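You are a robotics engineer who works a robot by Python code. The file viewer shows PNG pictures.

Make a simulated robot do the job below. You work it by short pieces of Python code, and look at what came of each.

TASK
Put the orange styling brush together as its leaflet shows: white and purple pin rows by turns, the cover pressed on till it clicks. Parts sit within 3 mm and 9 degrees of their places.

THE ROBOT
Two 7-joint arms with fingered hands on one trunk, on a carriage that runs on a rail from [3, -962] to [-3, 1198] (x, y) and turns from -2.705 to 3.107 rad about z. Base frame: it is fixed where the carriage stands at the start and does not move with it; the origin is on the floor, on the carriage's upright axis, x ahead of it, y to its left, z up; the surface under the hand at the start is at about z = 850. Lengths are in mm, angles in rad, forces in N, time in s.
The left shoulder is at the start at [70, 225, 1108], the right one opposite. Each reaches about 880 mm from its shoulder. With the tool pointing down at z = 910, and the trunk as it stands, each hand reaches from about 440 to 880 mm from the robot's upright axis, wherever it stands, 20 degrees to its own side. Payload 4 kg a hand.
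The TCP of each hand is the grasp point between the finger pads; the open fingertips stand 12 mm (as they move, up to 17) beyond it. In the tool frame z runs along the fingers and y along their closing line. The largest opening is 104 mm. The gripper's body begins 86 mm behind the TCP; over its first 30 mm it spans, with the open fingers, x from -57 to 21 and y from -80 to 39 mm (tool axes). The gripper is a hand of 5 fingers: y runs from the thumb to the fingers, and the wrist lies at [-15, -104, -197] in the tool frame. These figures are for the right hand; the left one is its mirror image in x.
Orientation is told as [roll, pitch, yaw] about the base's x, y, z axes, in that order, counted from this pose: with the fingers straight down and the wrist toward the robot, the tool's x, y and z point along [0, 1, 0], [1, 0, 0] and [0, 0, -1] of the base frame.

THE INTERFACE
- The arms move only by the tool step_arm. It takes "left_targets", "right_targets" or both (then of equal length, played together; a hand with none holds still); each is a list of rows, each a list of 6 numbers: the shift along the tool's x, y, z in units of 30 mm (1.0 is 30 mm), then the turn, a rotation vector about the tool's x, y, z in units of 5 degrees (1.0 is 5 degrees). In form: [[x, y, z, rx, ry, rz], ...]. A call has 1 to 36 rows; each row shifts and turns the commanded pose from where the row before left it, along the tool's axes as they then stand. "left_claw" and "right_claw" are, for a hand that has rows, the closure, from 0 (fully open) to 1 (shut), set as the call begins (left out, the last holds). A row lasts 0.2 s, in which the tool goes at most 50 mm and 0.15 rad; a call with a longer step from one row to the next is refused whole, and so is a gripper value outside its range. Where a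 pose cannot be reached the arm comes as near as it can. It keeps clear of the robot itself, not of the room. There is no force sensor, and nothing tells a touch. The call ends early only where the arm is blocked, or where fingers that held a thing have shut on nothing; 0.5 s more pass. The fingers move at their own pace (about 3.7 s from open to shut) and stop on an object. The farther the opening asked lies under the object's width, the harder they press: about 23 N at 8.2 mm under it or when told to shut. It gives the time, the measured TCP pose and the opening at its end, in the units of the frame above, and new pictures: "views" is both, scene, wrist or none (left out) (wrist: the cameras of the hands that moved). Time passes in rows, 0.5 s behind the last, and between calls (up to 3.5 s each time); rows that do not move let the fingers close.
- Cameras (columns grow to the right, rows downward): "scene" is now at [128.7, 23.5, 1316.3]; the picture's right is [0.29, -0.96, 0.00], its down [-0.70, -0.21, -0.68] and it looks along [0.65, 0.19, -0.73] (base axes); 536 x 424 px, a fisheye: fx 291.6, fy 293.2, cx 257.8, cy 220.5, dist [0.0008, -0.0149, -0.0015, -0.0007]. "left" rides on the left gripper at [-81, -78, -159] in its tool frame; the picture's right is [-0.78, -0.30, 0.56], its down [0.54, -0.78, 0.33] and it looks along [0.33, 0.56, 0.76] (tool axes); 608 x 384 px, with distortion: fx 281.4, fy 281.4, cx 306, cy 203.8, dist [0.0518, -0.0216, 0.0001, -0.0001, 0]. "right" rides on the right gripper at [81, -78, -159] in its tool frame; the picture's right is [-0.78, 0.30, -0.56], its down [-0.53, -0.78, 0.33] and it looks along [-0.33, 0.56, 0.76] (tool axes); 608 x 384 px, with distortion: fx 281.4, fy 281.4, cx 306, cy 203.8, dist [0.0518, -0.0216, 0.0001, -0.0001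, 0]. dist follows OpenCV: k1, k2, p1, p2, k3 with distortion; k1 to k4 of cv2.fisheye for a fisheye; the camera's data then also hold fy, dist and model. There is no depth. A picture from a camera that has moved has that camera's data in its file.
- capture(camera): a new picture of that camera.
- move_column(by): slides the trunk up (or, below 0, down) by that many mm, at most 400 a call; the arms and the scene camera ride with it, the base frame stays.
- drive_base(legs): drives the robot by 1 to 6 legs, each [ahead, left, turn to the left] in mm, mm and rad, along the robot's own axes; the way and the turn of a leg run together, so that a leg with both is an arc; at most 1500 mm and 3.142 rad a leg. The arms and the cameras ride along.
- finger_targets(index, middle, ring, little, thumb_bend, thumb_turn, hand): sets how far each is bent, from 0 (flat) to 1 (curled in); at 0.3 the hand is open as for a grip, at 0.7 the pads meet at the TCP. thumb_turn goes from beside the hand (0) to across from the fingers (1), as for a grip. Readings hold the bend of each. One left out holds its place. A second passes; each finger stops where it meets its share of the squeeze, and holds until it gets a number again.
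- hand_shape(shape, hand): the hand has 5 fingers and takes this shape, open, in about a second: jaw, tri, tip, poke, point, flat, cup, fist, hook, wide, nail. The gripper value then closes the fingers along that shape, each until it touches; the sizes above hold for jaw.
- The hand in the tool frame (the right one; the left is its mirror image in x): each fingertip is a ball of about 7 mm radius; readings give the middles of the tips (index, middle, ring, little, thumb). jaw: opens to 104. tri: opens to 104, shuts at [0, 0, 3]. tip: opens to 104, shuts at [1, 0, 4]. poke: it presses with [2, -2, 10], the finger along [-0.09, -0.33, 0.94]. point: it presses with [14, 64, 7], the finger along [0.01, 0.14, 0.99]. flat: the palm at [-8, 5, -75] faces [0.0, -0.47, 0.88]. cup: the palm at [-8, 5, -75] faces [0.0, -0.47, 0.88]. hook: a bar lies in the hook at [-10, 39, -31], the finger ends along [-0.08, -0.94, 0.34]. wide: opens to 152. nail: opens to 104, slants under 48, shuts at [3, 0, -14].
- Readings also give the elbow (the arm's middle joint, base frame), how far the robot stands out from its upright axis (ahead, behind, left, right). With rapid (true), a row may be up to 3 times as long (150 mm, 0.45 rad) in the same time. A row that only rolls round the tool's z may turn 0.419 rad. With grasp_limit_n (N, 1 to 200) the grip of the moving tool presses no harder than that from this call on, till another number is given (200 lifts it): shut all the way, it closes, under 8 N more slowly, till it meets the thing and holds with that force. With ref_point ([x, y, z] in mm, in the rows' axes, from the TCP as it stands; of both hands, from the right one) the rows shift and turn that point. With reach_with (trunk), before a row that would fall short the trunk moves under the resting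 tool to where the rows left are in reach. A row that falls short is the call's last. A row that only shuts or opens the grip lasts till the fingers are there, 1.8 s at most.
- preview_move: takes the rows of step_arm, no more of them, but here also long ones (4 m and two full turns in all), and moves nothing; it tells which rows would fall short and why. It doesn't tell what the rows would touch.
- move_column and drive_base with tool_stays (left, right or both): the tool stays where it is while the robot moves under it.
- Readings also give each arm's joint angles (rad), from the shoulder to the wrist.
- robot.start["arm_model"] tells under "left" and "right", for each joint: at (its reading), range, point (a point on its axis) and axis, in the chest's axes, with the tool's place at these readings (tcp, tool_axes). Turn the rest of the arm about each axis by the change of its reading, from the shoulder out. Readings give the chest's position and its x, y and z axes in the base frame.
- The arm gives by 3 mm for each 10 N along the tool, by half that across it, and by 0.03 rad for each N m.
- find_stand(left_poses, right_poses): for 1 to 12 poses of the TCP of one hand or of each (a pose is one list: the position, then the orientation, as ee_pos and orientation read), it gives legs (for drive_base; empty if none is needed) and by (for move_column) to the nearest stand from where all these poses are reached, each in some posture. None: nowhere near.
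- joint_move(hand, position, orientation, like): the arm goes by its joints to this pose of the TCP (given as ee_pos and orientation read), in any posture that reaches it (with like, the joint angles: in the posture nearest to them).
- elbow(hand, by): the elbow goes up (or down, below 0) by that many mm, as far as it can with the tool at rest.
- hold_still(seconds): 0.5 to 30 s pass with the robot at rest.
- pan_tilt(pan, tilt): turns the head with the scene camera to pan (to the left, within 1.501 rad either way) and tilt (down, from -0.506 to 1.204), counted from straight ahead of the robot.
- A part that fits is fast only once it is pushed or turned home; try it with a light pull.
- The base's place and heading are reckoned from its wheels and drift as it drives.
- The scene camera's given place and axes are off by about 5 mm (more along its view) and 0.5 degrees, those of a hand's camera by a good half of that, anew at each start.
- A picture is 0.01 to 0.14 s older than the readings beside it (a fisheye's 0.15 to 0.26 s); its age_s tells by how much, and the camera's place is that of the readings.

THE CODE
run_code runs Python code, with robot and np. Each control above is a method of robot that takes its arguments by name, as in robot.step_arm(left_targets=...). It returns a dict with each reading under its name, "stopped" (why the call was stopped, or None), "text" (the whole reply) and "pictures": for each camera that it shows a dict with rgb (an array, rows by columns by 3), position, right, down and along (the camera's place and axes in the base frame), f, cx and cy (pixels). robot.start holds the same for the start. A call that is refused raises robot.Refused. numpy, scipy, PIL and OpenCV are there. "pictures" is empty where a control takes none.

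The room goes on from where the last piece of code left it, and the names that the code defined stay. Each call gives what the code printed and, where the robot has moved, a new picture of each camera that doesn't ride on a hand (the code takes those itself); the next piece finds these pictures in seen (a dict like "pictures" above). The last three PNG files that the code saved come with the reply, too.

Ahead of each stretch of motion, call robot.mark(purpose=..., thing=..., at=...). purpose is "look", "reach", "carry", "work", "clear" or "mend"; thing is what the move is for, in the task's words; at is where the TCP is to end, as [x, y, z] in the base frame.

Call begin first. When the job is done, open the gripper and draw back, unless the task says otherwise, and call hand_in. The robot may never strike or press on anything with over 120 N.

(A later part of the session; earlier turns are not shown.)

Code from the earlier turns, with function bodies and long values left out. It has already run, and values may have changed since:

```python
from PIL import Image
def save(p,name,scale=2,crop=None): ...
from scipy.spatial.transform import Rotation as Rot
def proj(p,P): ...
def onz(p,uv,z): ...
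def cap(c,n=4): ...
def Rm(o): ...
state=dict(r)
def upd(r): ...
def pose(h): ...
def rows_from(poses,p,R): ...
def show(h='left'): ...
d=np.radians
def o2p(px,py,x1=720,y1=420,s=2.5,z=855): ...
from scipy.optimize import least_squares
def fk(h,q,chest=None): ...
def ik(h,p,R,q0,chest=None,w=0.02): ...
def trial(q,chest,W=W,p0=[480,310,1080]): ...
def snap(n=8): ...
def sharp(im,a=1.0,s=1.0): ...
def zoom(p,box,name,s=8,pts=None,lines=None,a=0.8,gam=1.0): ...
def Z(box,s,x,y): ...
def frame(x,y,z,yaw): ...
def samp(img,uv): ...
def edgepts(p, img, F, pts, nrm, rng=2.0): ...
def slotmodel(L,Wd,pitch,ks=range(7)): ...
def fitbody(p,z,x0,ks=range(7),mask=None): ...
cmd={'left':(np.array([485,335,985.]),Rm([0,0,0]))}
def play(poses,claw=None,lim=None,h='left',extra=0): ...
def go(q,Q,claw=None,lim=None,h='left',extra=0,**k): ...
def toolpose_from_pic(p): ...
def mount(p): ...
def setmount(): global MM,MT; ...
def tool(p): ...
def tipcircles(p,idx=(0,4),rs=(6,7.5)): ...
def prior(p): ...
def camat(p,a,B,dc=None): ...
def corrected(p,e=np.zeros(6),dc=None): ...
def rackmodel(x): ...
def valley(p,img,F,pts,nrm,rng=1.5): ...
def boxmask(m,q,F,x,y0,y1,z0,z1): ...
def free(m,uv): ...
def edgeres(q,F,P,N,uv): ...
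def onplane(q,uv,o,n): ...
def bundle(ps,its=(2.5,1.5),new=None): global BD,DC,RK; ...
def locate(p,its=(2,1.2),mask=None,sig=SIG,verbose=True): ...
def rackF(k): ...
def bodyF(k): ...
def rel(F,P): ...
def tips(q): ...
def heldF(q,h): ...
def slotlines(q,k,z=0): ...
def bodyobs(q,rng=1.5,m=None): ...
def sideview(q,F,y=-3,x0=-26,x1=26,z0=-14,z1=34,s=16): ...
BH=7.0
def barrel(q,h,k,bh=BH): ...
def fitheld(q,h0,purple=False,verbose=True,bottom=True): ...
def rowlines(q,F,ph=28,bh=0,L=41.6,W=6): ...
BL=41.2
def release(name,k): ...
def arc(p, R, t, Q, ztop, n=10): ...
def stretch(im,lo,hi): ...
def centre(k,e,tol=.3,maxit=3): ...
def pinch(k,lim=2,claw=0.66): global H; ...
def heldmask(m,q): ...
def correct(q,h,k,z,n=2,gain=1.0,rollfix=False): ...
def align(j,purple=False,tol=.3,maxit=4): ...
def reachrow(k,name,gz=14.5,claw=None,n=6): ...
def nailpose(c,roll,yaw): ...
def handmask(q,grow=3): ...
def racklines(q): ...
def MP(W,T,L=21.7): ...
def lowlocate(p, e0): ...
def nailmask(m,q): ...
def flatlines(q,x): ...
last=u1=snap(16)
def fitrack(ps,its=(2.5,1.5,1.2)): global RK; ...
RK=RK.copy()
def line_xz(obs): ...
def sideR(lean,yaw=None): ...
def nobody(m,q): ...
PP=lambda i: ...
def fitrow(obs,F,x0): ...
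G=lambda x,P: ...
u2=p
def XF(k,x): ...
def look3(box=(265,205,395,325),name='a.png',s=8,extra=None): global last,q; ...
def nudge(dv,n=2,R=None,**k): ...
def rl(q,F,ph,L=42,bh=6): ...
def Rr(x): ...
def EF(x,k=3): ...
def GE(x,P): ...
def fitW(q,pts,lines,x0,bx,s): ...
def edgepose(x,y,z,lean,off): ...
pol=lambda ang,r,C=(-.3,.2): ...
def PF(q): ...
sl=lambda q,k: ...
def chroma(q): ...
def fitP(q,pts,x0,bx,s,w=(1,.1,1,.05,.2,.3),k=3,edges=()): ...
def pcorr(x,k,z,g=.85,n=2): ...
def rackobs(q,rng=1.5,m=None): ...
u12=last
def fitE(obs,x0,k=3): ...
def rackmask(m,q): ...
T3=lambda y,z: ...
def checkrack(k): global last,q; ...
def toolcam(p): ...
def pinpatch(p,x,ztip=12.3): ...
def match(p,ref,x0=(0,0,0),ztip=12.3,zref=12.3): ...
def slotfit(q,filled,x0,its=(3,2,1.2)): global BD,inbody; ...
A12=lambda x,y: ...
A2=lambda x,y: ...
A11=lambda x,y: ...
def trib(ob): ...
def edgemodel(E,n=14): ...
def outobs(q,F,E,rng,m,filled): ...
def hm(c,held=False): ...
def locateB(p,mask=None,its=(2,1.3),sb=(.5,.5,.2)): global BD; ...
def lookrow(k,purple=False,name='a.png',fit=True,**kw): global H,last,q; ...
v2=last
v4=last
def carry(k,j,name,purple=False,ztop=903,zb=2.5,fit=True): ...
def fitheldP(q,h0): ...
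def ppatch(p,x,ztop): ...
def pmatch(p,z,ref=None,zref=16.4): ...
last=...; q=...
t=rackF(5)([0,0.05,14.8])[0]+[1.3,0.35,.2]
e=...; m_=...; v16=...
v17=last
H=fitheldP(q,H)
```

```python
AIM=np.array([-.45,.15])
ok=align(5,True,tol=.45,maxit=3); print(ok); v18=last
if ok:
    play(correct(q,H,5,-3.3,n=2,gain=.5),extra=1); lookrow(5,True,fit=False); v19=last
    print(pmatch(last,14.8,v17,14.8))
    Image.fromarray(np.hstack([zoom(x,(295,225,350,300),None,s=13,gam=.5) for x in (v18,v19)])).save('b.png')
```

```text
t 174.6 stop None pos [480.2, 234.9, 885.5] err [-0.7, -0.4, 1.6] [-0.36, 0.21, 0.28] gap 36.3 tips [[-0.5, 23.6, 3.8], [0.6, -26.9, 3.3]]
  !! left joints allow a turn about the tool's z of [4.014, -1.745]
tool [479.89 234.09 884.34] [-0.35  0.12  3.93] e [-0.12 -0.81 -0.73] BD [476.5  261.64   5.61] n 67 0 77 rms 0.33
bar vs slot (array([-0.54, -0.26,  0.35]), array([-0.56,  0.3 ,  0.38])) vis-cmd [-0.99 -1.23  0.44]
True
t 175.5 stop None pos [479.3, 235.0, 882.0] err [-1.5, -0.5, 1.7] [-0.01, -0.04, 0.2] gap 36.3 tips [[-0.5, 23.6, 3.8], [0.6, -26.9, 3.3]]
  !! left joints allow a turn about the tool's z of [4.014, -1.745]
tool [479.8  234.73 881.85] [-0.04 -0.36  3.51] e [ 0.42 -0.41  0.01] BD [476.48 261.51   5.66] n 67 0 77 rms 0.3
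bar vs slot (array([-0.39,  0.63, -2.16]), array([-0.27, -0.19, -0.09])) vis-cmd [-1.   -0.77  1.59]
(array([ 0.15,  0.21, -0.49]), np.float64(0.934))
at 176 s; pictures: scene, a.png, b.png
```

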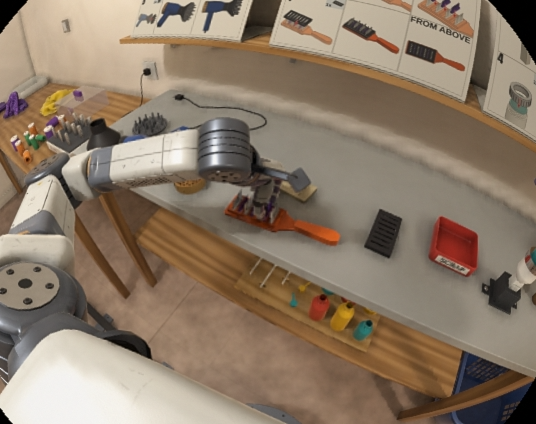

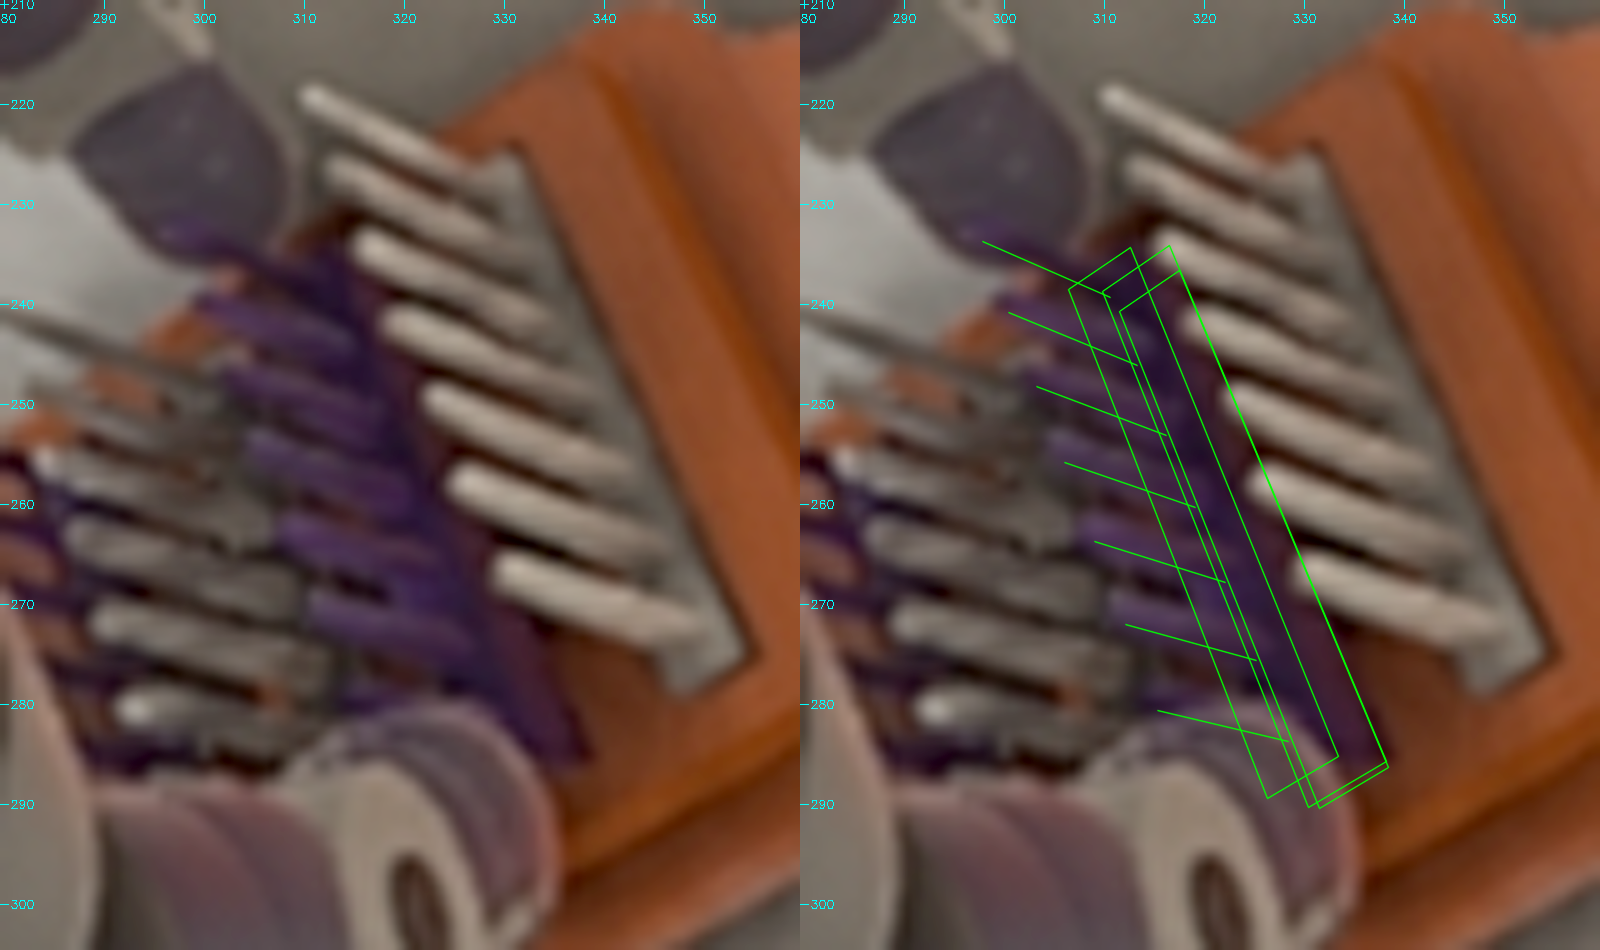

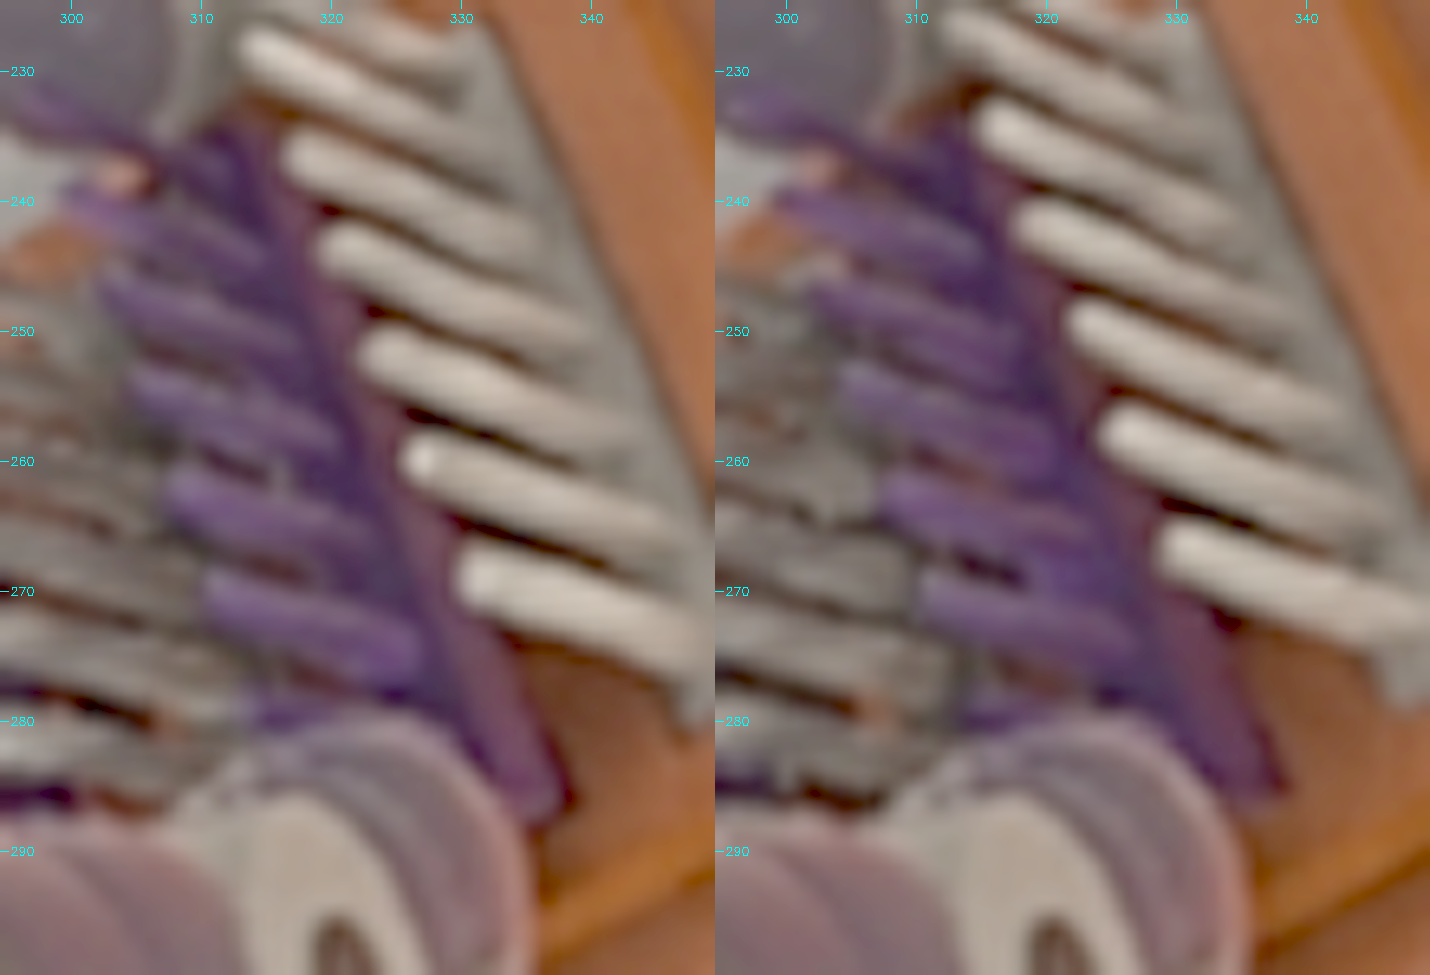

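```python
play(correct(q,H,5,-6.7,n=3,gain=.7),extra=1); lookrow(5,True,fit=False)
c,a_=barrel(q,H,5); m_=pmatch(last,14.8,v19,14.8); print(m_)
if c[2]<-5.8 and np.abs(m_[0][:2]).max()<1:
    release('purple pin row',5)
    last=snap(12); q=locateB(last); v20=last
    zoom(q,(270,205,400,325),'b.png',s=8,gam=.6,lines=rl(q,bodyF(5),17)[:8])
    save(last,'c.png')
```

```text
t 176.4 stop None pos [481.2, 235.7, 877.1] err [0.4, 0.5, 1.4] [-0.02, 0.14, 0.14] gap 36.3 tips [[-0.5, 23.6, 3.8], [0.6, -26.9, 3.3]]
  !! left joints allow a turn about the tool's z of [4.014, -1.745]
tool [480.29 234.89 876.39] [-0.01 -0.29  3.48] e [ 0.07 -0.45 -0.09] BD [476.73 261.49   5.68] n 67 0 76 rms 0.28
bar vs slot (array([-0.17,  0.79, -7.61]), array([-0.24, -0.12, -0.13])) vis-cmd [-0.5  -0.28  0.68]
(array([-0.02,  0.01,  0.33]), np.float64(0.916))
t 179.0 stop None pos [479.0, 236.0, 912.2] err [-1.8, 0.8, 0.2] [-0.07, 0.02, 0.08] gap 52.3 tips [[-0.5, 32.8, 4.7], [-0.6, -33.0, 2.8]]
  !! left joints allow a turn about the tool's z of [4.014, -1.745]
tool [479.7  234.82 912.31] [-0.1  -0.36  3.4 ] e [ 0.5  -0.87  0.15] BD [476.46 261.56   5.64] n 65 0 82 rms 0.32
at 179 s; pictures: scene, a.png, b.png, c.png
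```

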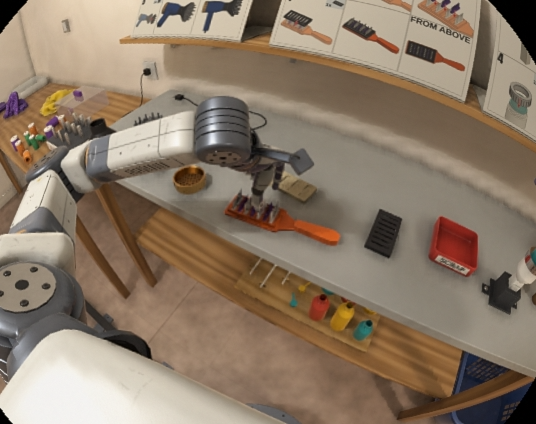

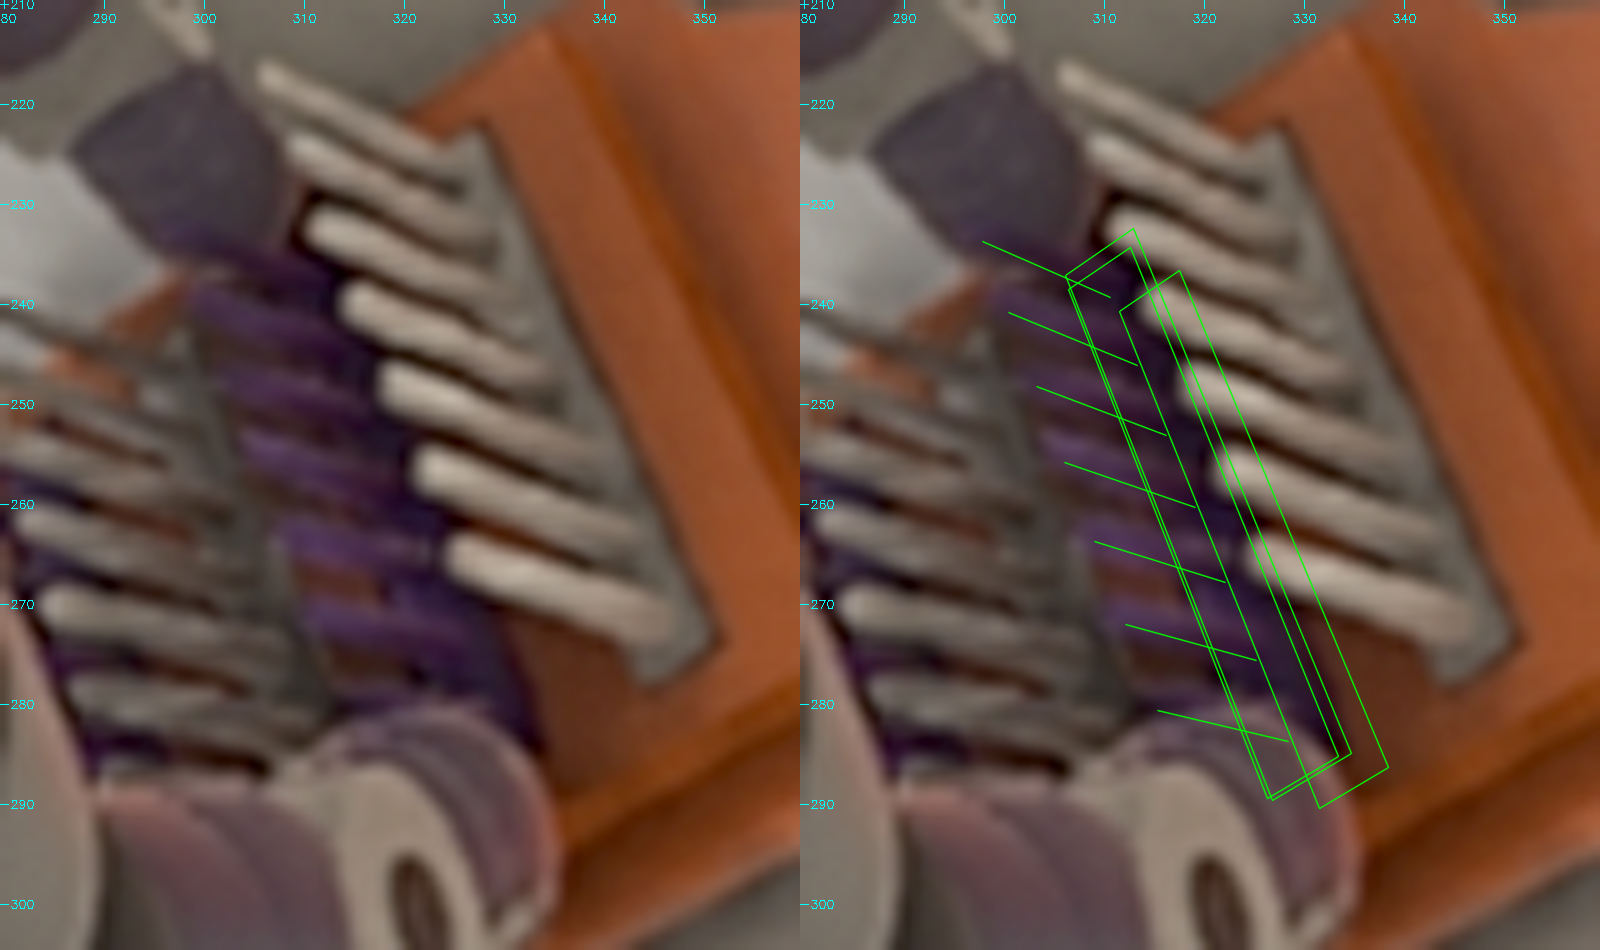

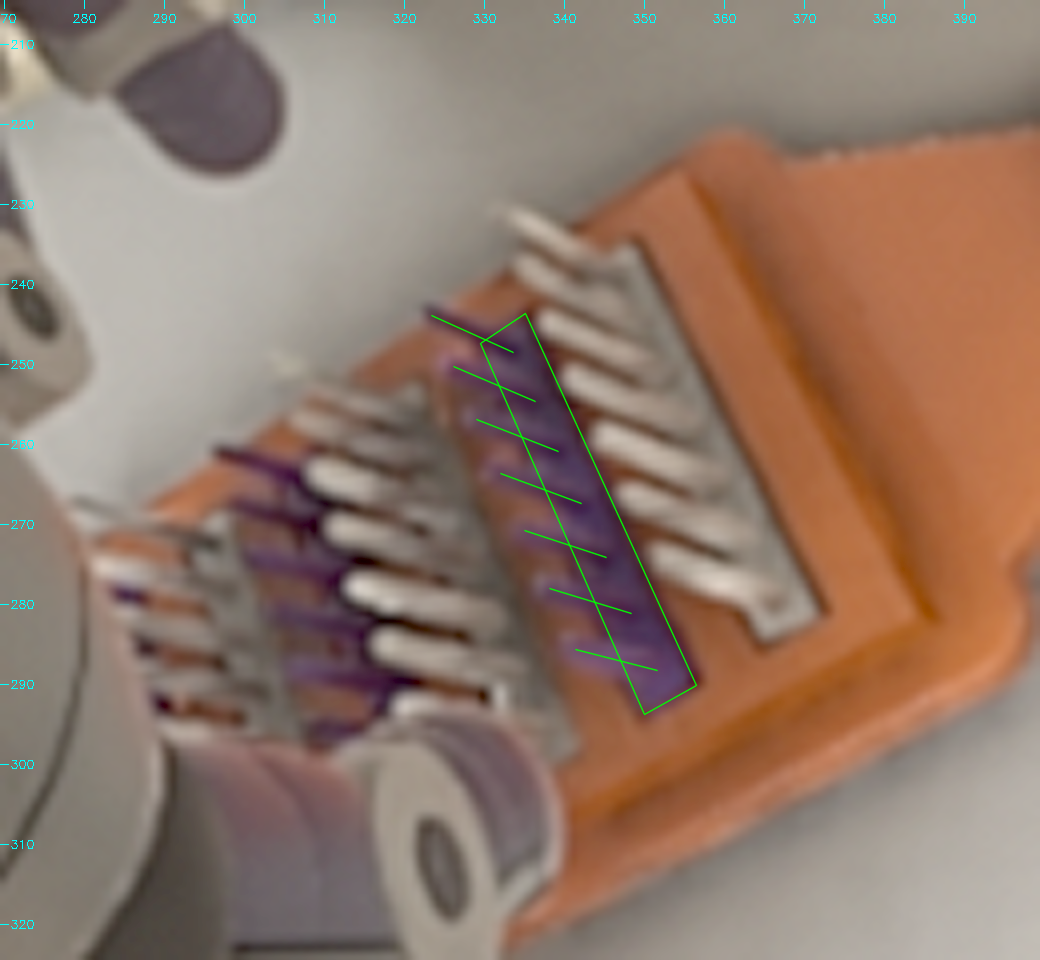

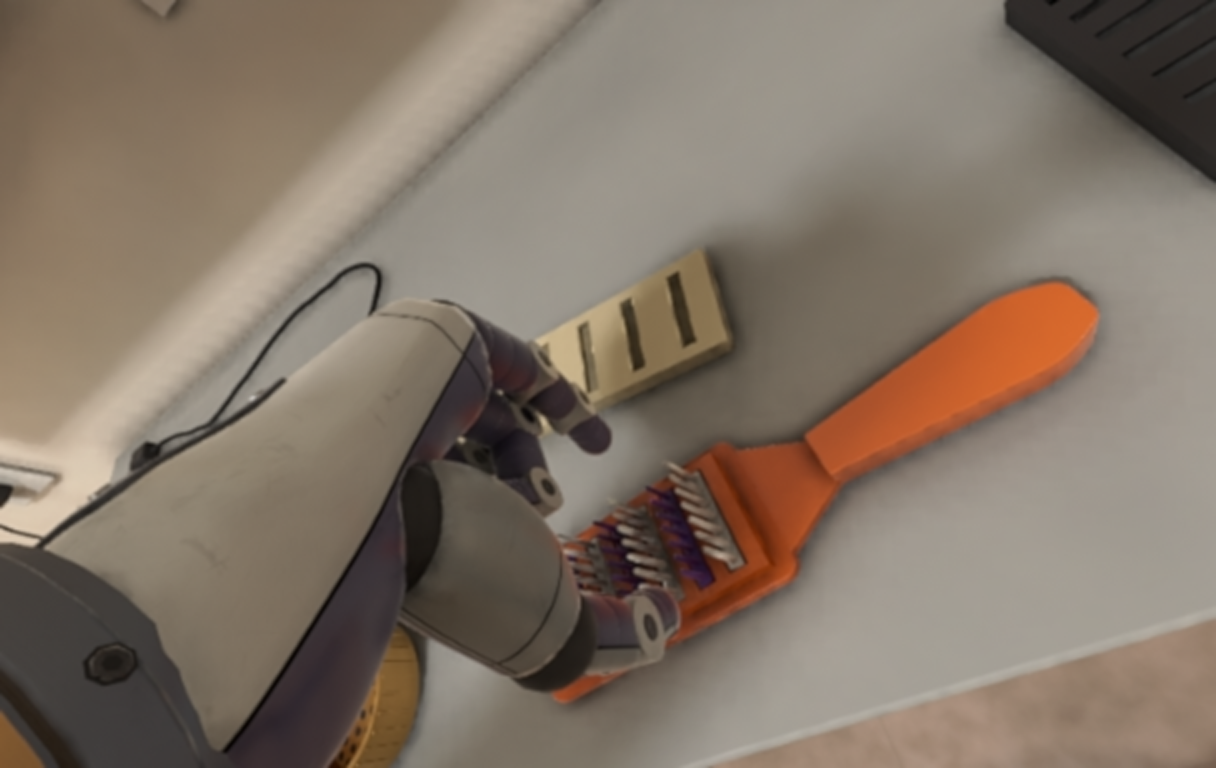

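```python
cc=np.array([565,5,856.])
for n,v in [(n,v) for n,v in globals().items() if isinstance(v,dict) and 'rgb' in v and 'st' in v and 'tool' not in v]:
    c=corrected(v,v.get('e',np.zeros(6))); uv=proj(c,cc)[0]
    if 30<uv[0]<590 and 25<uv[1]<360: print(n,uv.round(),np.round(c['position']),end=' | ')
c2=corrected(u2,u2['e']); c12b=corrected(u12,u12['e']); 
zoom(c2,(220,40,320,150),'a.png',s=9,gam=.5)
c1=corrected(u1,u1['e']); save(u1,'b.png')
uv=proj(c12b,cc)[0].astype(int); bb=(uv[0]-60,max(0,uv[1]-55),uv[0]+60,uv[1]+60); print(bb); zoom(c12b,bb,'c.png',s=8,gam=.5)
```

```text
v2 [567.  32.] [ 406.  134. 1072.] | u2 [269.  98.] [ 510.  344. 1060.] | u3 [256.  82.] [ 514.  344. 1034.] | u4 [256.  82.] [ 513.  344. 1035.] | u5 [259.  86.] [ 513.  345. 1041.] | u6 [264.  86.] [ 501.  350. 1040.] | u7 [267.  84.] [ 503.  360. 1046.] | u8 [265.  82.] [ 504.  367. 1045.] | u9 [284. 113.] [ 497.  337. 1018.] | u10 [287. 108.] [ 489.  335. 1016.] | u11 [285. 106.] [ 491.  334. 1012.] | u12 [305. 122.] [ 490.  336. 1048.] | u13 [252.  76.] [ 513.  367. 1034.] | u14 [252.  71.] [ 516.  384. 1038.] | (np.int64(245), np.int64(66), np.int64(365), np.int64(181))
at 179 s; pictures: a.png, b.png, c.png
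```

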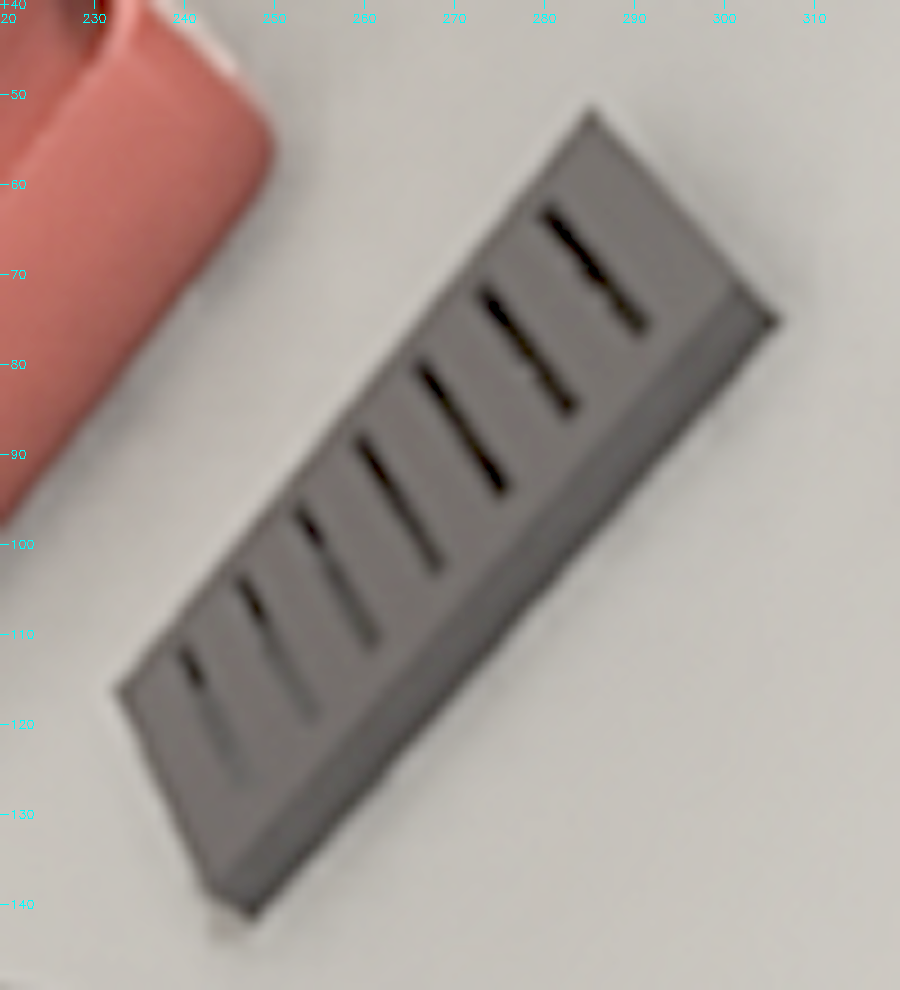

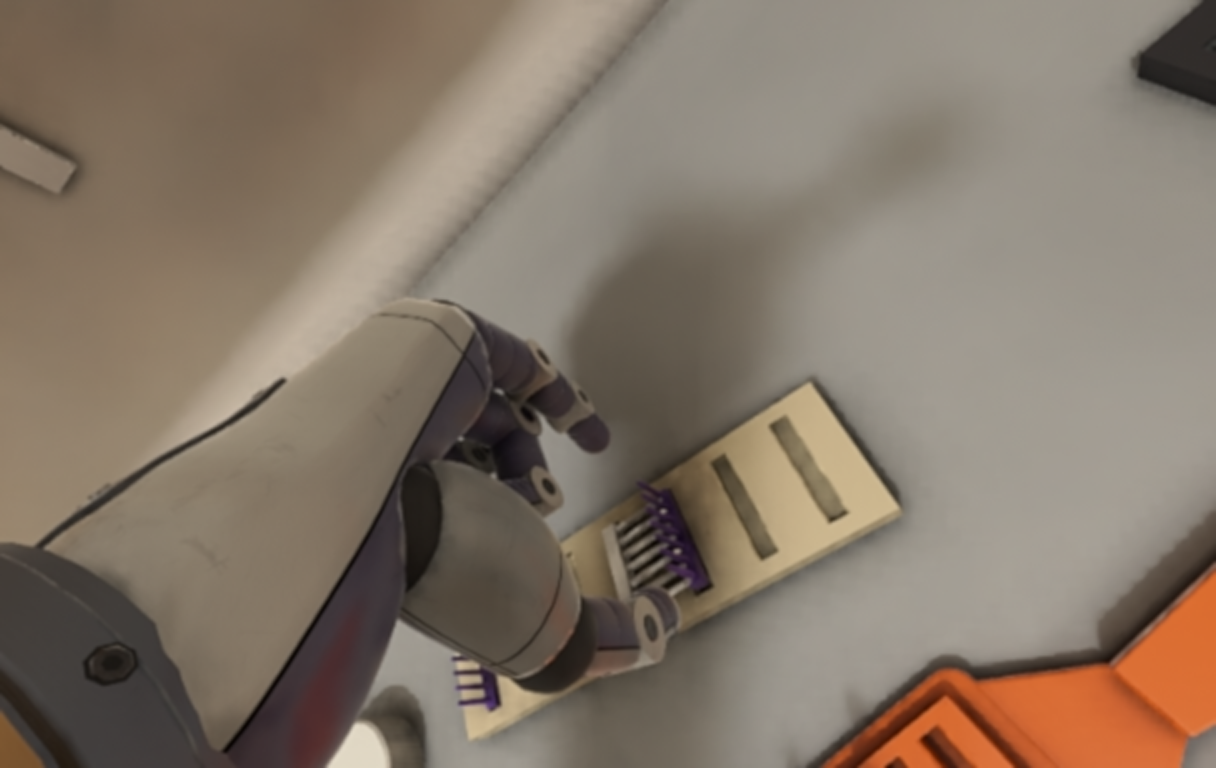

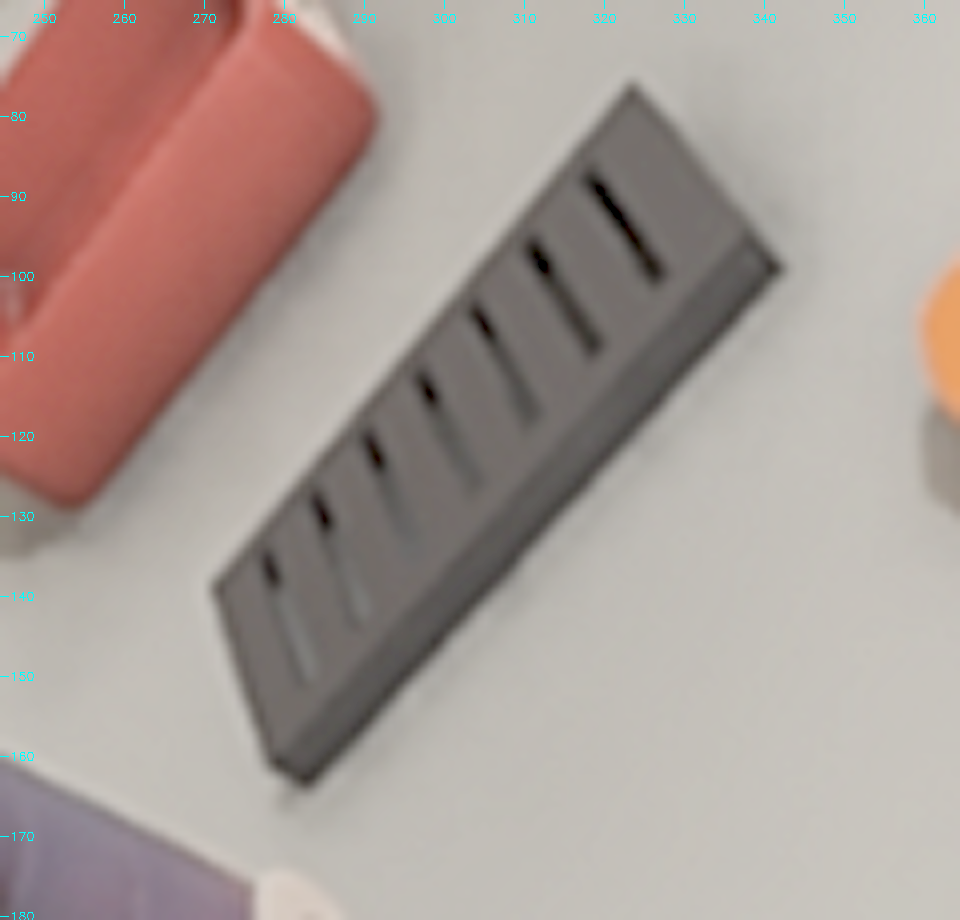

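```python
B2=lambda x,y:Z((220,40),9,x,y); B3=lambda x,y:Z((245,66),8,x,y)
cv2_=corrected(v2,v2['e']); zoom(cv2_,(490,0,608,100),'a.png',s=8,gam=.5)
# cover frame: X along its length, Y across; top at z
ob=[(c2,B2(591,103),(-1,-1,1)),(c2,B2(110,690),(1,-1,1)),(c2,B2(207,892),(1,1,1)),(c2,B2(252,927),(1,1,0)),(c2,B2(787,320),(-1,1,0)),(c2,B2(742,277),(-1,1,1)),
(c12b,B3(633,81),(-1,-1,1)),(c12b,B3(210,586),(1,-1,1)),(c12b,B3(268,765),(1,1,1)),(c12b,B3(308,792),(1,1,0)),(c12b,B3(788,268),(-1,1,0)),(c12b,B3(752,230),(-1,1,1))]
def f(x): return np.concatenate([proj(c,frame(x[0],x[1],850,x[2])([P[0]*x[3]/2,P[1]*x[4]/2,P[2]*x[5]]))[0]-uv for c,uv,P in ob])
s=least_squares(f,[565,5,0,115,58,10.]); CV=s.x; print(CV.round(2),np.std(s.fun))
FC=frame(CV[0],CV[1],850+CV[5],CV[2])
print(rel(FC,onz(c2,[B2(*v) for v in [(545,203),(645,335),(482,285),(572,415),(420,362),(503,495),(358,435),(440,575),(297,505),(373,650),(240,575),(183,645)]],850+CV[5])).round(1))
print(rel(FC,onz(cv2_,[Z((490,0),8,0,0)],850)))
L=[proj(cv2_,FC([[a*CV[3]/2,b*CV[4]/2,z] for a,b in[(1,1),(1,-1),(-1,-1),(-1,1),(1,1)]])) for z in (0,-CV[5])]
zoom(cv2_,(490,0,608,100),'b.png',s=8,gam=.5,lines=L)
```

```text
[567.63  -2.19  -0.81 114.17  57.76   9.31] 0.30088431062934956
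[[-42.9 -20.8   0. ]
 [-42.3  21.1   0. ]
 [-28.5 -19.9   0. ]
 [-27.9  20.2   0. ]
 [-14.3 -19.6   0. ]
 [-13.5  20.1   0. ]
 [ -0.1 -20.1   0. ]
 [  0.5  21.2   0. ]
 [ 14.  -20.8   0. ]
 [ 15.   20.7   0. ]
 [ 28.  -20.6   0. ]
 [ 42.2 -20.3   0. ]]
[[75.55668071 16.11155153 -9.30798424]]
at 179 s; pictures: a.png, b.png
```

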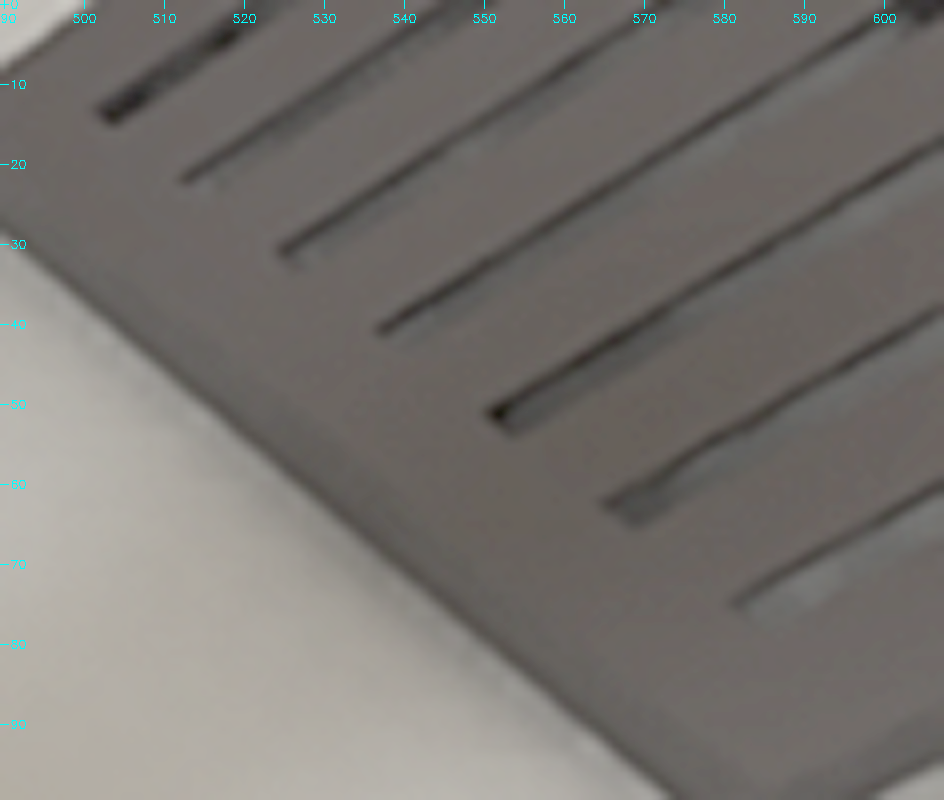

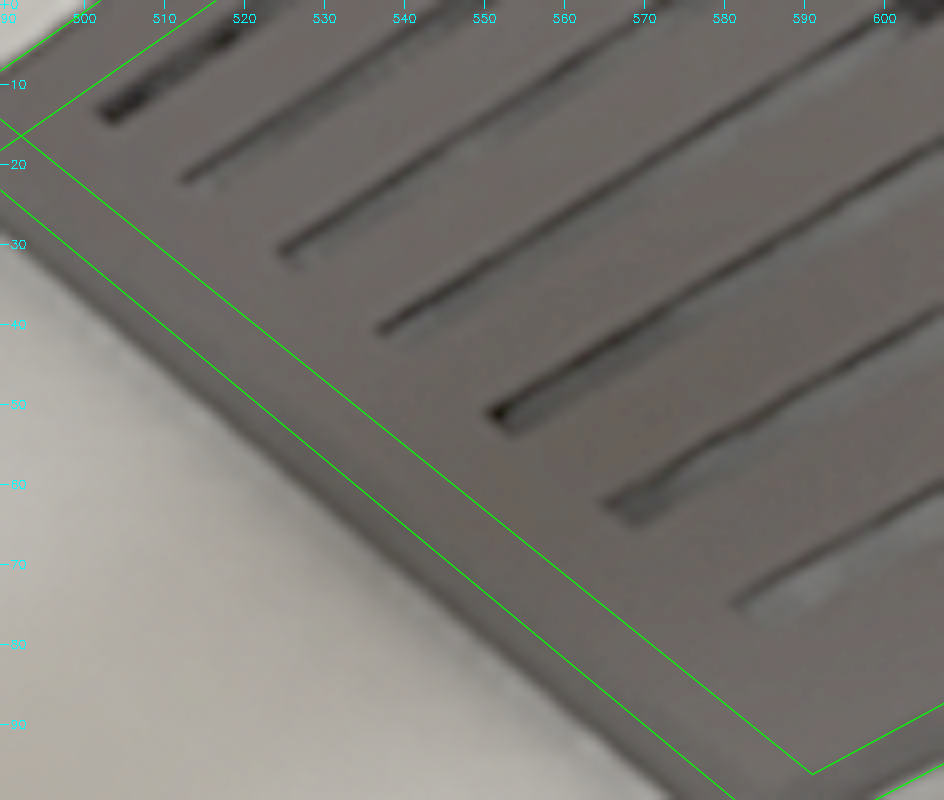

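```python
p,R=cmd['left']; Q=Rm(d([0,0,-91.5])); t=np.array([567.5,1.0,900.])
rv=Rot.from_matrix(R.T@Q).as_rotvec(); poses=[]; n=18
for i in range(1,n+1):
    s=i/n; s=s*s*(3-2*s); a=p+(t-p)*s; a[2]+=14*np.sin(np.pi*s); poses.append((a,R@Rot.from_rotvec(rv*s).as_matrix()))
rr=np.array(rows_from(poses+[(t-[0,0,39],Q)],p,R)); print(np.linalg.norm(rr[:,3:],axis=1).max()*5)
pv=robot.preview_move(left_targets=rr.tolist())['text']; print(pv[:400])
assert pv.startswith('every')
robot.mark(purpose="reach",thing="cover",at=[567.5,1.0,861.5])
play(poses)
r=upd(robot.hand_shape(shape='tri',hand='left')); show(); print(state['stands out'])
w1=last=snap(12); save(last,'a.png')
```

```text
7.871906354391286
every row is in reach
left fingertips at the last pose, as now bent (base frame): [[566.0, -32.0, 858.0], [576.0, 5.0, 910.0], [592.0, 8.0, 918.0], [604.0, 8.0, 924.0], [568.0, 35.0, 859.0]]
t 183.1 stop None pos [566.3, 1.4, 901.4] err [-1.2, 0.4, 1.4] [-0.06, 0.0, 0.06] gap 52.3 tips [[-0.5, 32.8, 4.7], [-0.6, -33.0, 2.8]]
  !! left joints allow a turn about the tool's z of [2.094, -3.665]
t 184.0 stopped None
  ee_pos [566.4, 1.3, 901.4]
  orientation [0.0, -0.001, -1.596]
  finger_gap 99.8
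  bend [0.32, 0.35, 0.95, 0.96, 0.3, 0.98]
  fingertips [[-7.8, 54.4, 3.7], [8.8, 51.6, 4.0], [25.7, -6.5, -55.9], [37.0, -8.0, -61.3], [-0.4, -59.1, 2.0]]
  joint angles [1.244, 0.384, -1.084, 1.414, 1.607, -1.354, -0.681]
  elbow [380.2, 336.3, 1012.6]
[637.0, 228.0, 1418.0, 1182.0]
at 184 s; pictures: scene, a.png
```

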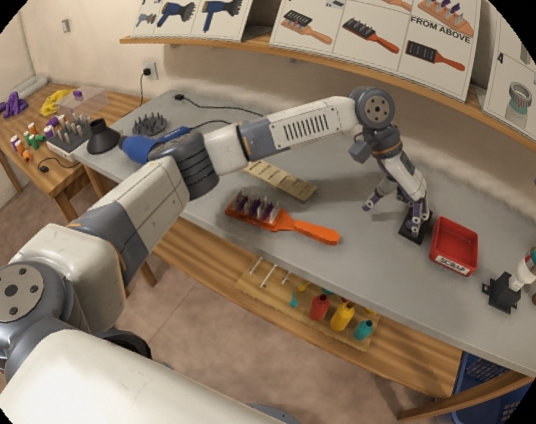

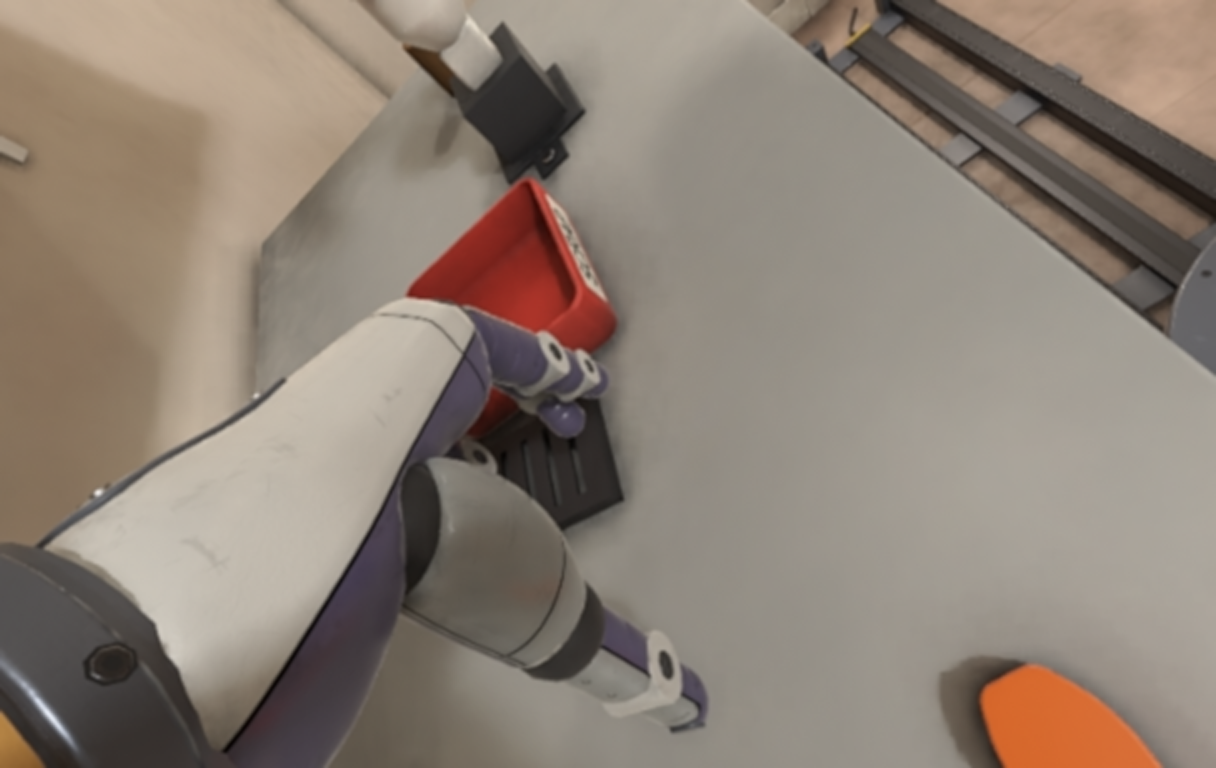

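```python
s=cap('scene',8); zoom(s,(340,160,500,290),'a.png',s=6,gam=.7)
w1=last=snap(12); c=corrected(w1); zoom(c,(215,160,335,280),'b.png',s=8,gam=.5)
print(state['text'])
```

```text
clock: 184.0
left_ee_pos: [566.4, 1.3, 901.4]
left_orientation: [0.0, -0.001, -1.596]
left_finger_gap: 99.8
left_shape: tri
left_bend: [0.32, 0.35, 0.95, 0.96, 0.3, 0.98]
left_fingertips: [[-7.8, 54.4, 3.7], [8.8, 51.6, 4.0], [25.7, -6.5, -55.9], [37.0, -8.0, -61.3], [-0.4, -59.1, 2.0]]
left_joint angles: [1.244, 0.384, -1.084, 1.414, 1.607, -1.354, -0.681]
left_elbow: [380.2, 336.3, 1012.6]
right_ee_pos: [477.3, -211.3, 1130.4]
right_orientation: [-0.001, -0.003, 0.17]
right_finger_gap: 103.6
right_shape: jaw
right_bend: [0.3, 0.3, 0.3, 0.3, 0.3, 0.97]
right_fingertips: [[6.1, 58.4, 3.4], [-10.9, 58.7, 4.1], [-27.2, 59.0, 0.4], [-43.7, 56.3, -19.2], [-0.5, -59.4, 1.7]]
right_joint angles: [1.909, 1.0, -1.23, 2.046, -1.621, 1.63, -2.262]
right_elbow: [255.6, -503.0, 1180.3]
trunk travel left (down, up): [-603.0, 337.0]
robot x, y, heading: [-0.6, 1.5, 0.001]
stands out: [637.0, 228.0, 1418.0, 1182.0]
chest position: [0.3, 1.1, 1108.1]
chest axes: [[1.0, 0.0, 0.0], [0.0, 1.0, 0.0], [0.0, 0.0, 1.0]]
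head pan, tilt: [0.548, 0.848]
at 184 s; pictures: a.png, b.png
```

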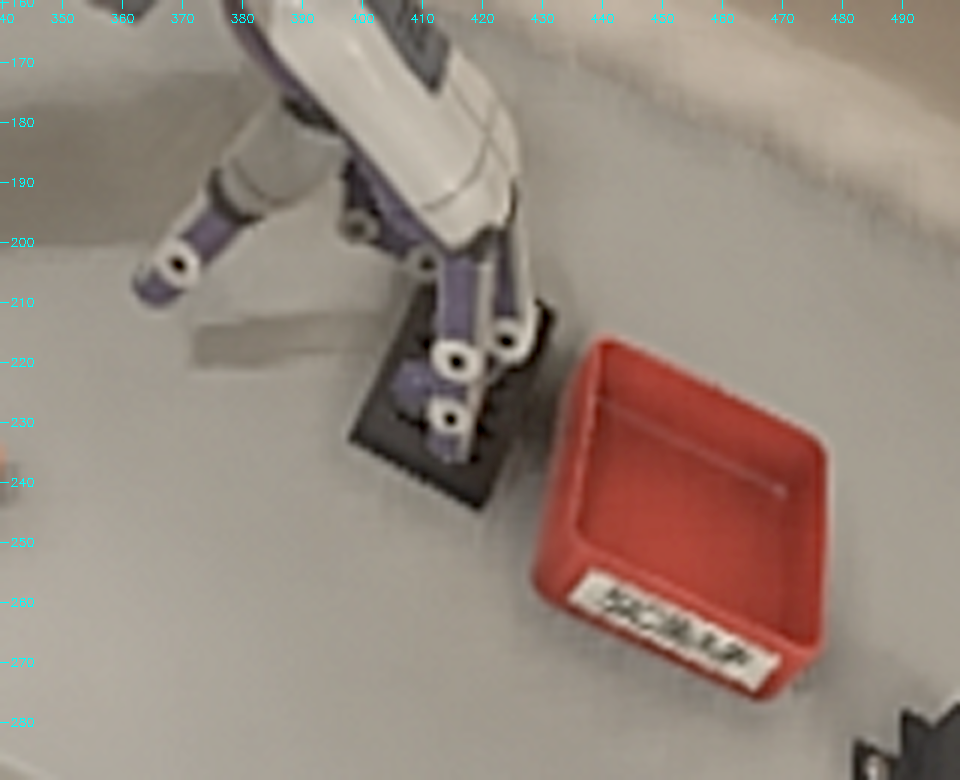

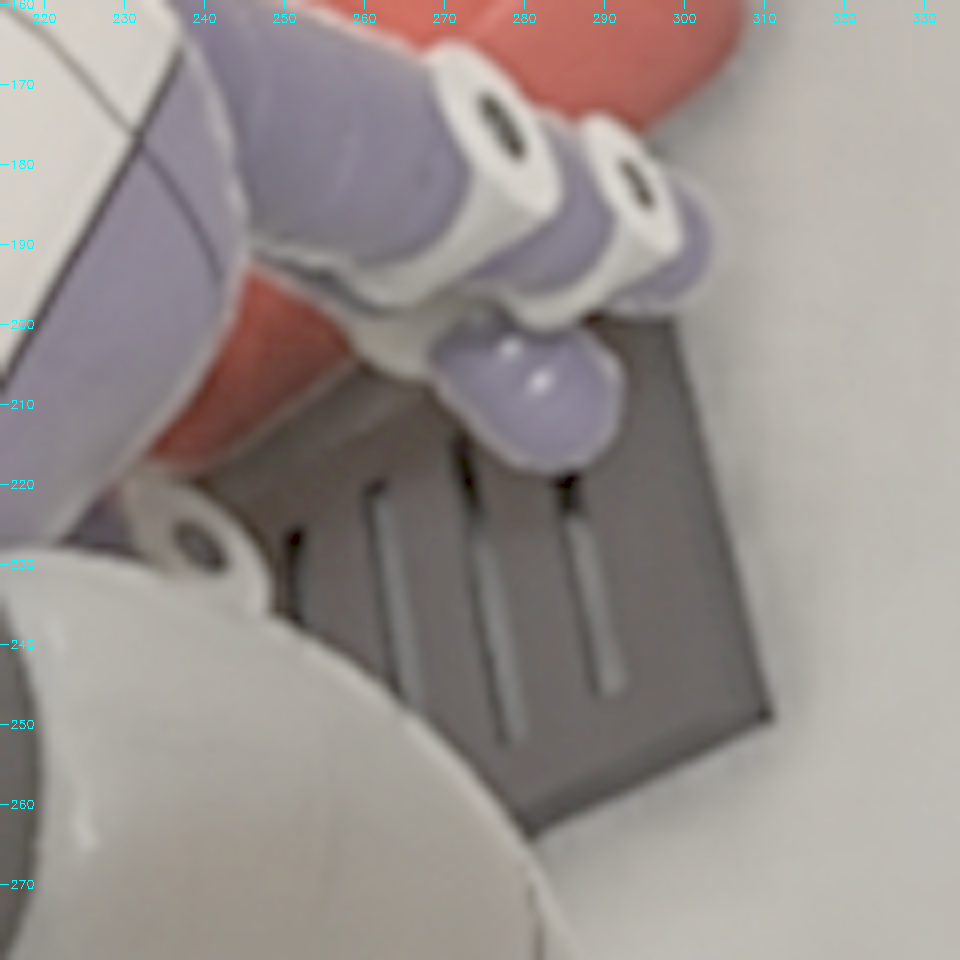

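```python
c=corrected(w1,np.array([.2,-.6,-.1,0,0,0])); Bw=lambda x,y:Z((215,160),8,x,y); Bs=lambda x,y:Z((340,160),6,x,y)
print('cover bottom',onz(c,[Bw(778,718),Bw(530,840),Bw(672,325)],850).round(1))
print('slot ends',onz(c,[Bw(612,695),Bw(514,742),Bw(375,483),Bw(293,530)],859.3).round(1))
print('far top edge',onz(c,[Bw(350,365),Bw(215,465)],859.3).round(1))
print('scene cover',onz(s,[Bs(347,440),Bs(480,510)],850).round(1),onz(s,[Bs(555,310)],859.3).round(1))
for z in (875,885,895): print('tray rim',z,onz(s,[Bs(600,340),Bs(578,535),Bs(815,650),Bs(825,450)],z).round(1).tolist())
print('tray bottom',onz(s,[Bs(535,585),Bs(565,405)],850).round(1))
zoom(c,(195,80,325,230),'a.png',s=6,gam=.7)
zoom(c2,(175,10,265,120),'b.png',s=8,gam=.7)
```

```text
cover bottom [[586.1 -28.5 850. ]
 [622.1 -32.8 850. ]
 [580.3 -82.7 850. ]]
slot ends [[600.1 -37.5 859.3]
 [614.4 -39.6 859.3]
 [623.  -83.2 859.3]
 [637.2 -85.1 859.3]]
far top edge [[ 621.7 -102.   859.3]
 [ 647.1 -102.5  859.3]]
scene cover [[597.9 -27.6 850. ]
 [593.6 -85.4 850. ]] [[709.3 -98.2 859.3]]
tray rim 875 [[683.7, -115.1, 875.0], [577.5, -118.1, 875.0], [577.5, -225.9, 875.0], [684.2, -227.0, 875.0]]
tray rim 885 [[670.9, -111.5, 885.0], [567.0, -114.5, 885.0], [567.1, -219.8, 885.0], [671.3, -220.9, 885.0]]
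tray rim 895 [[658.0, -107.9, 895.0], [556.6, -110.8, 895.0], [556.7, -213.7, 895.0], [658.5, -214.8, 895.0]]
tray bottom [[ 570.6 -113.5  850. ]
 [ 668.1 -112.4  850. ]]
at 184 s; pictures: a.png, b.png
```

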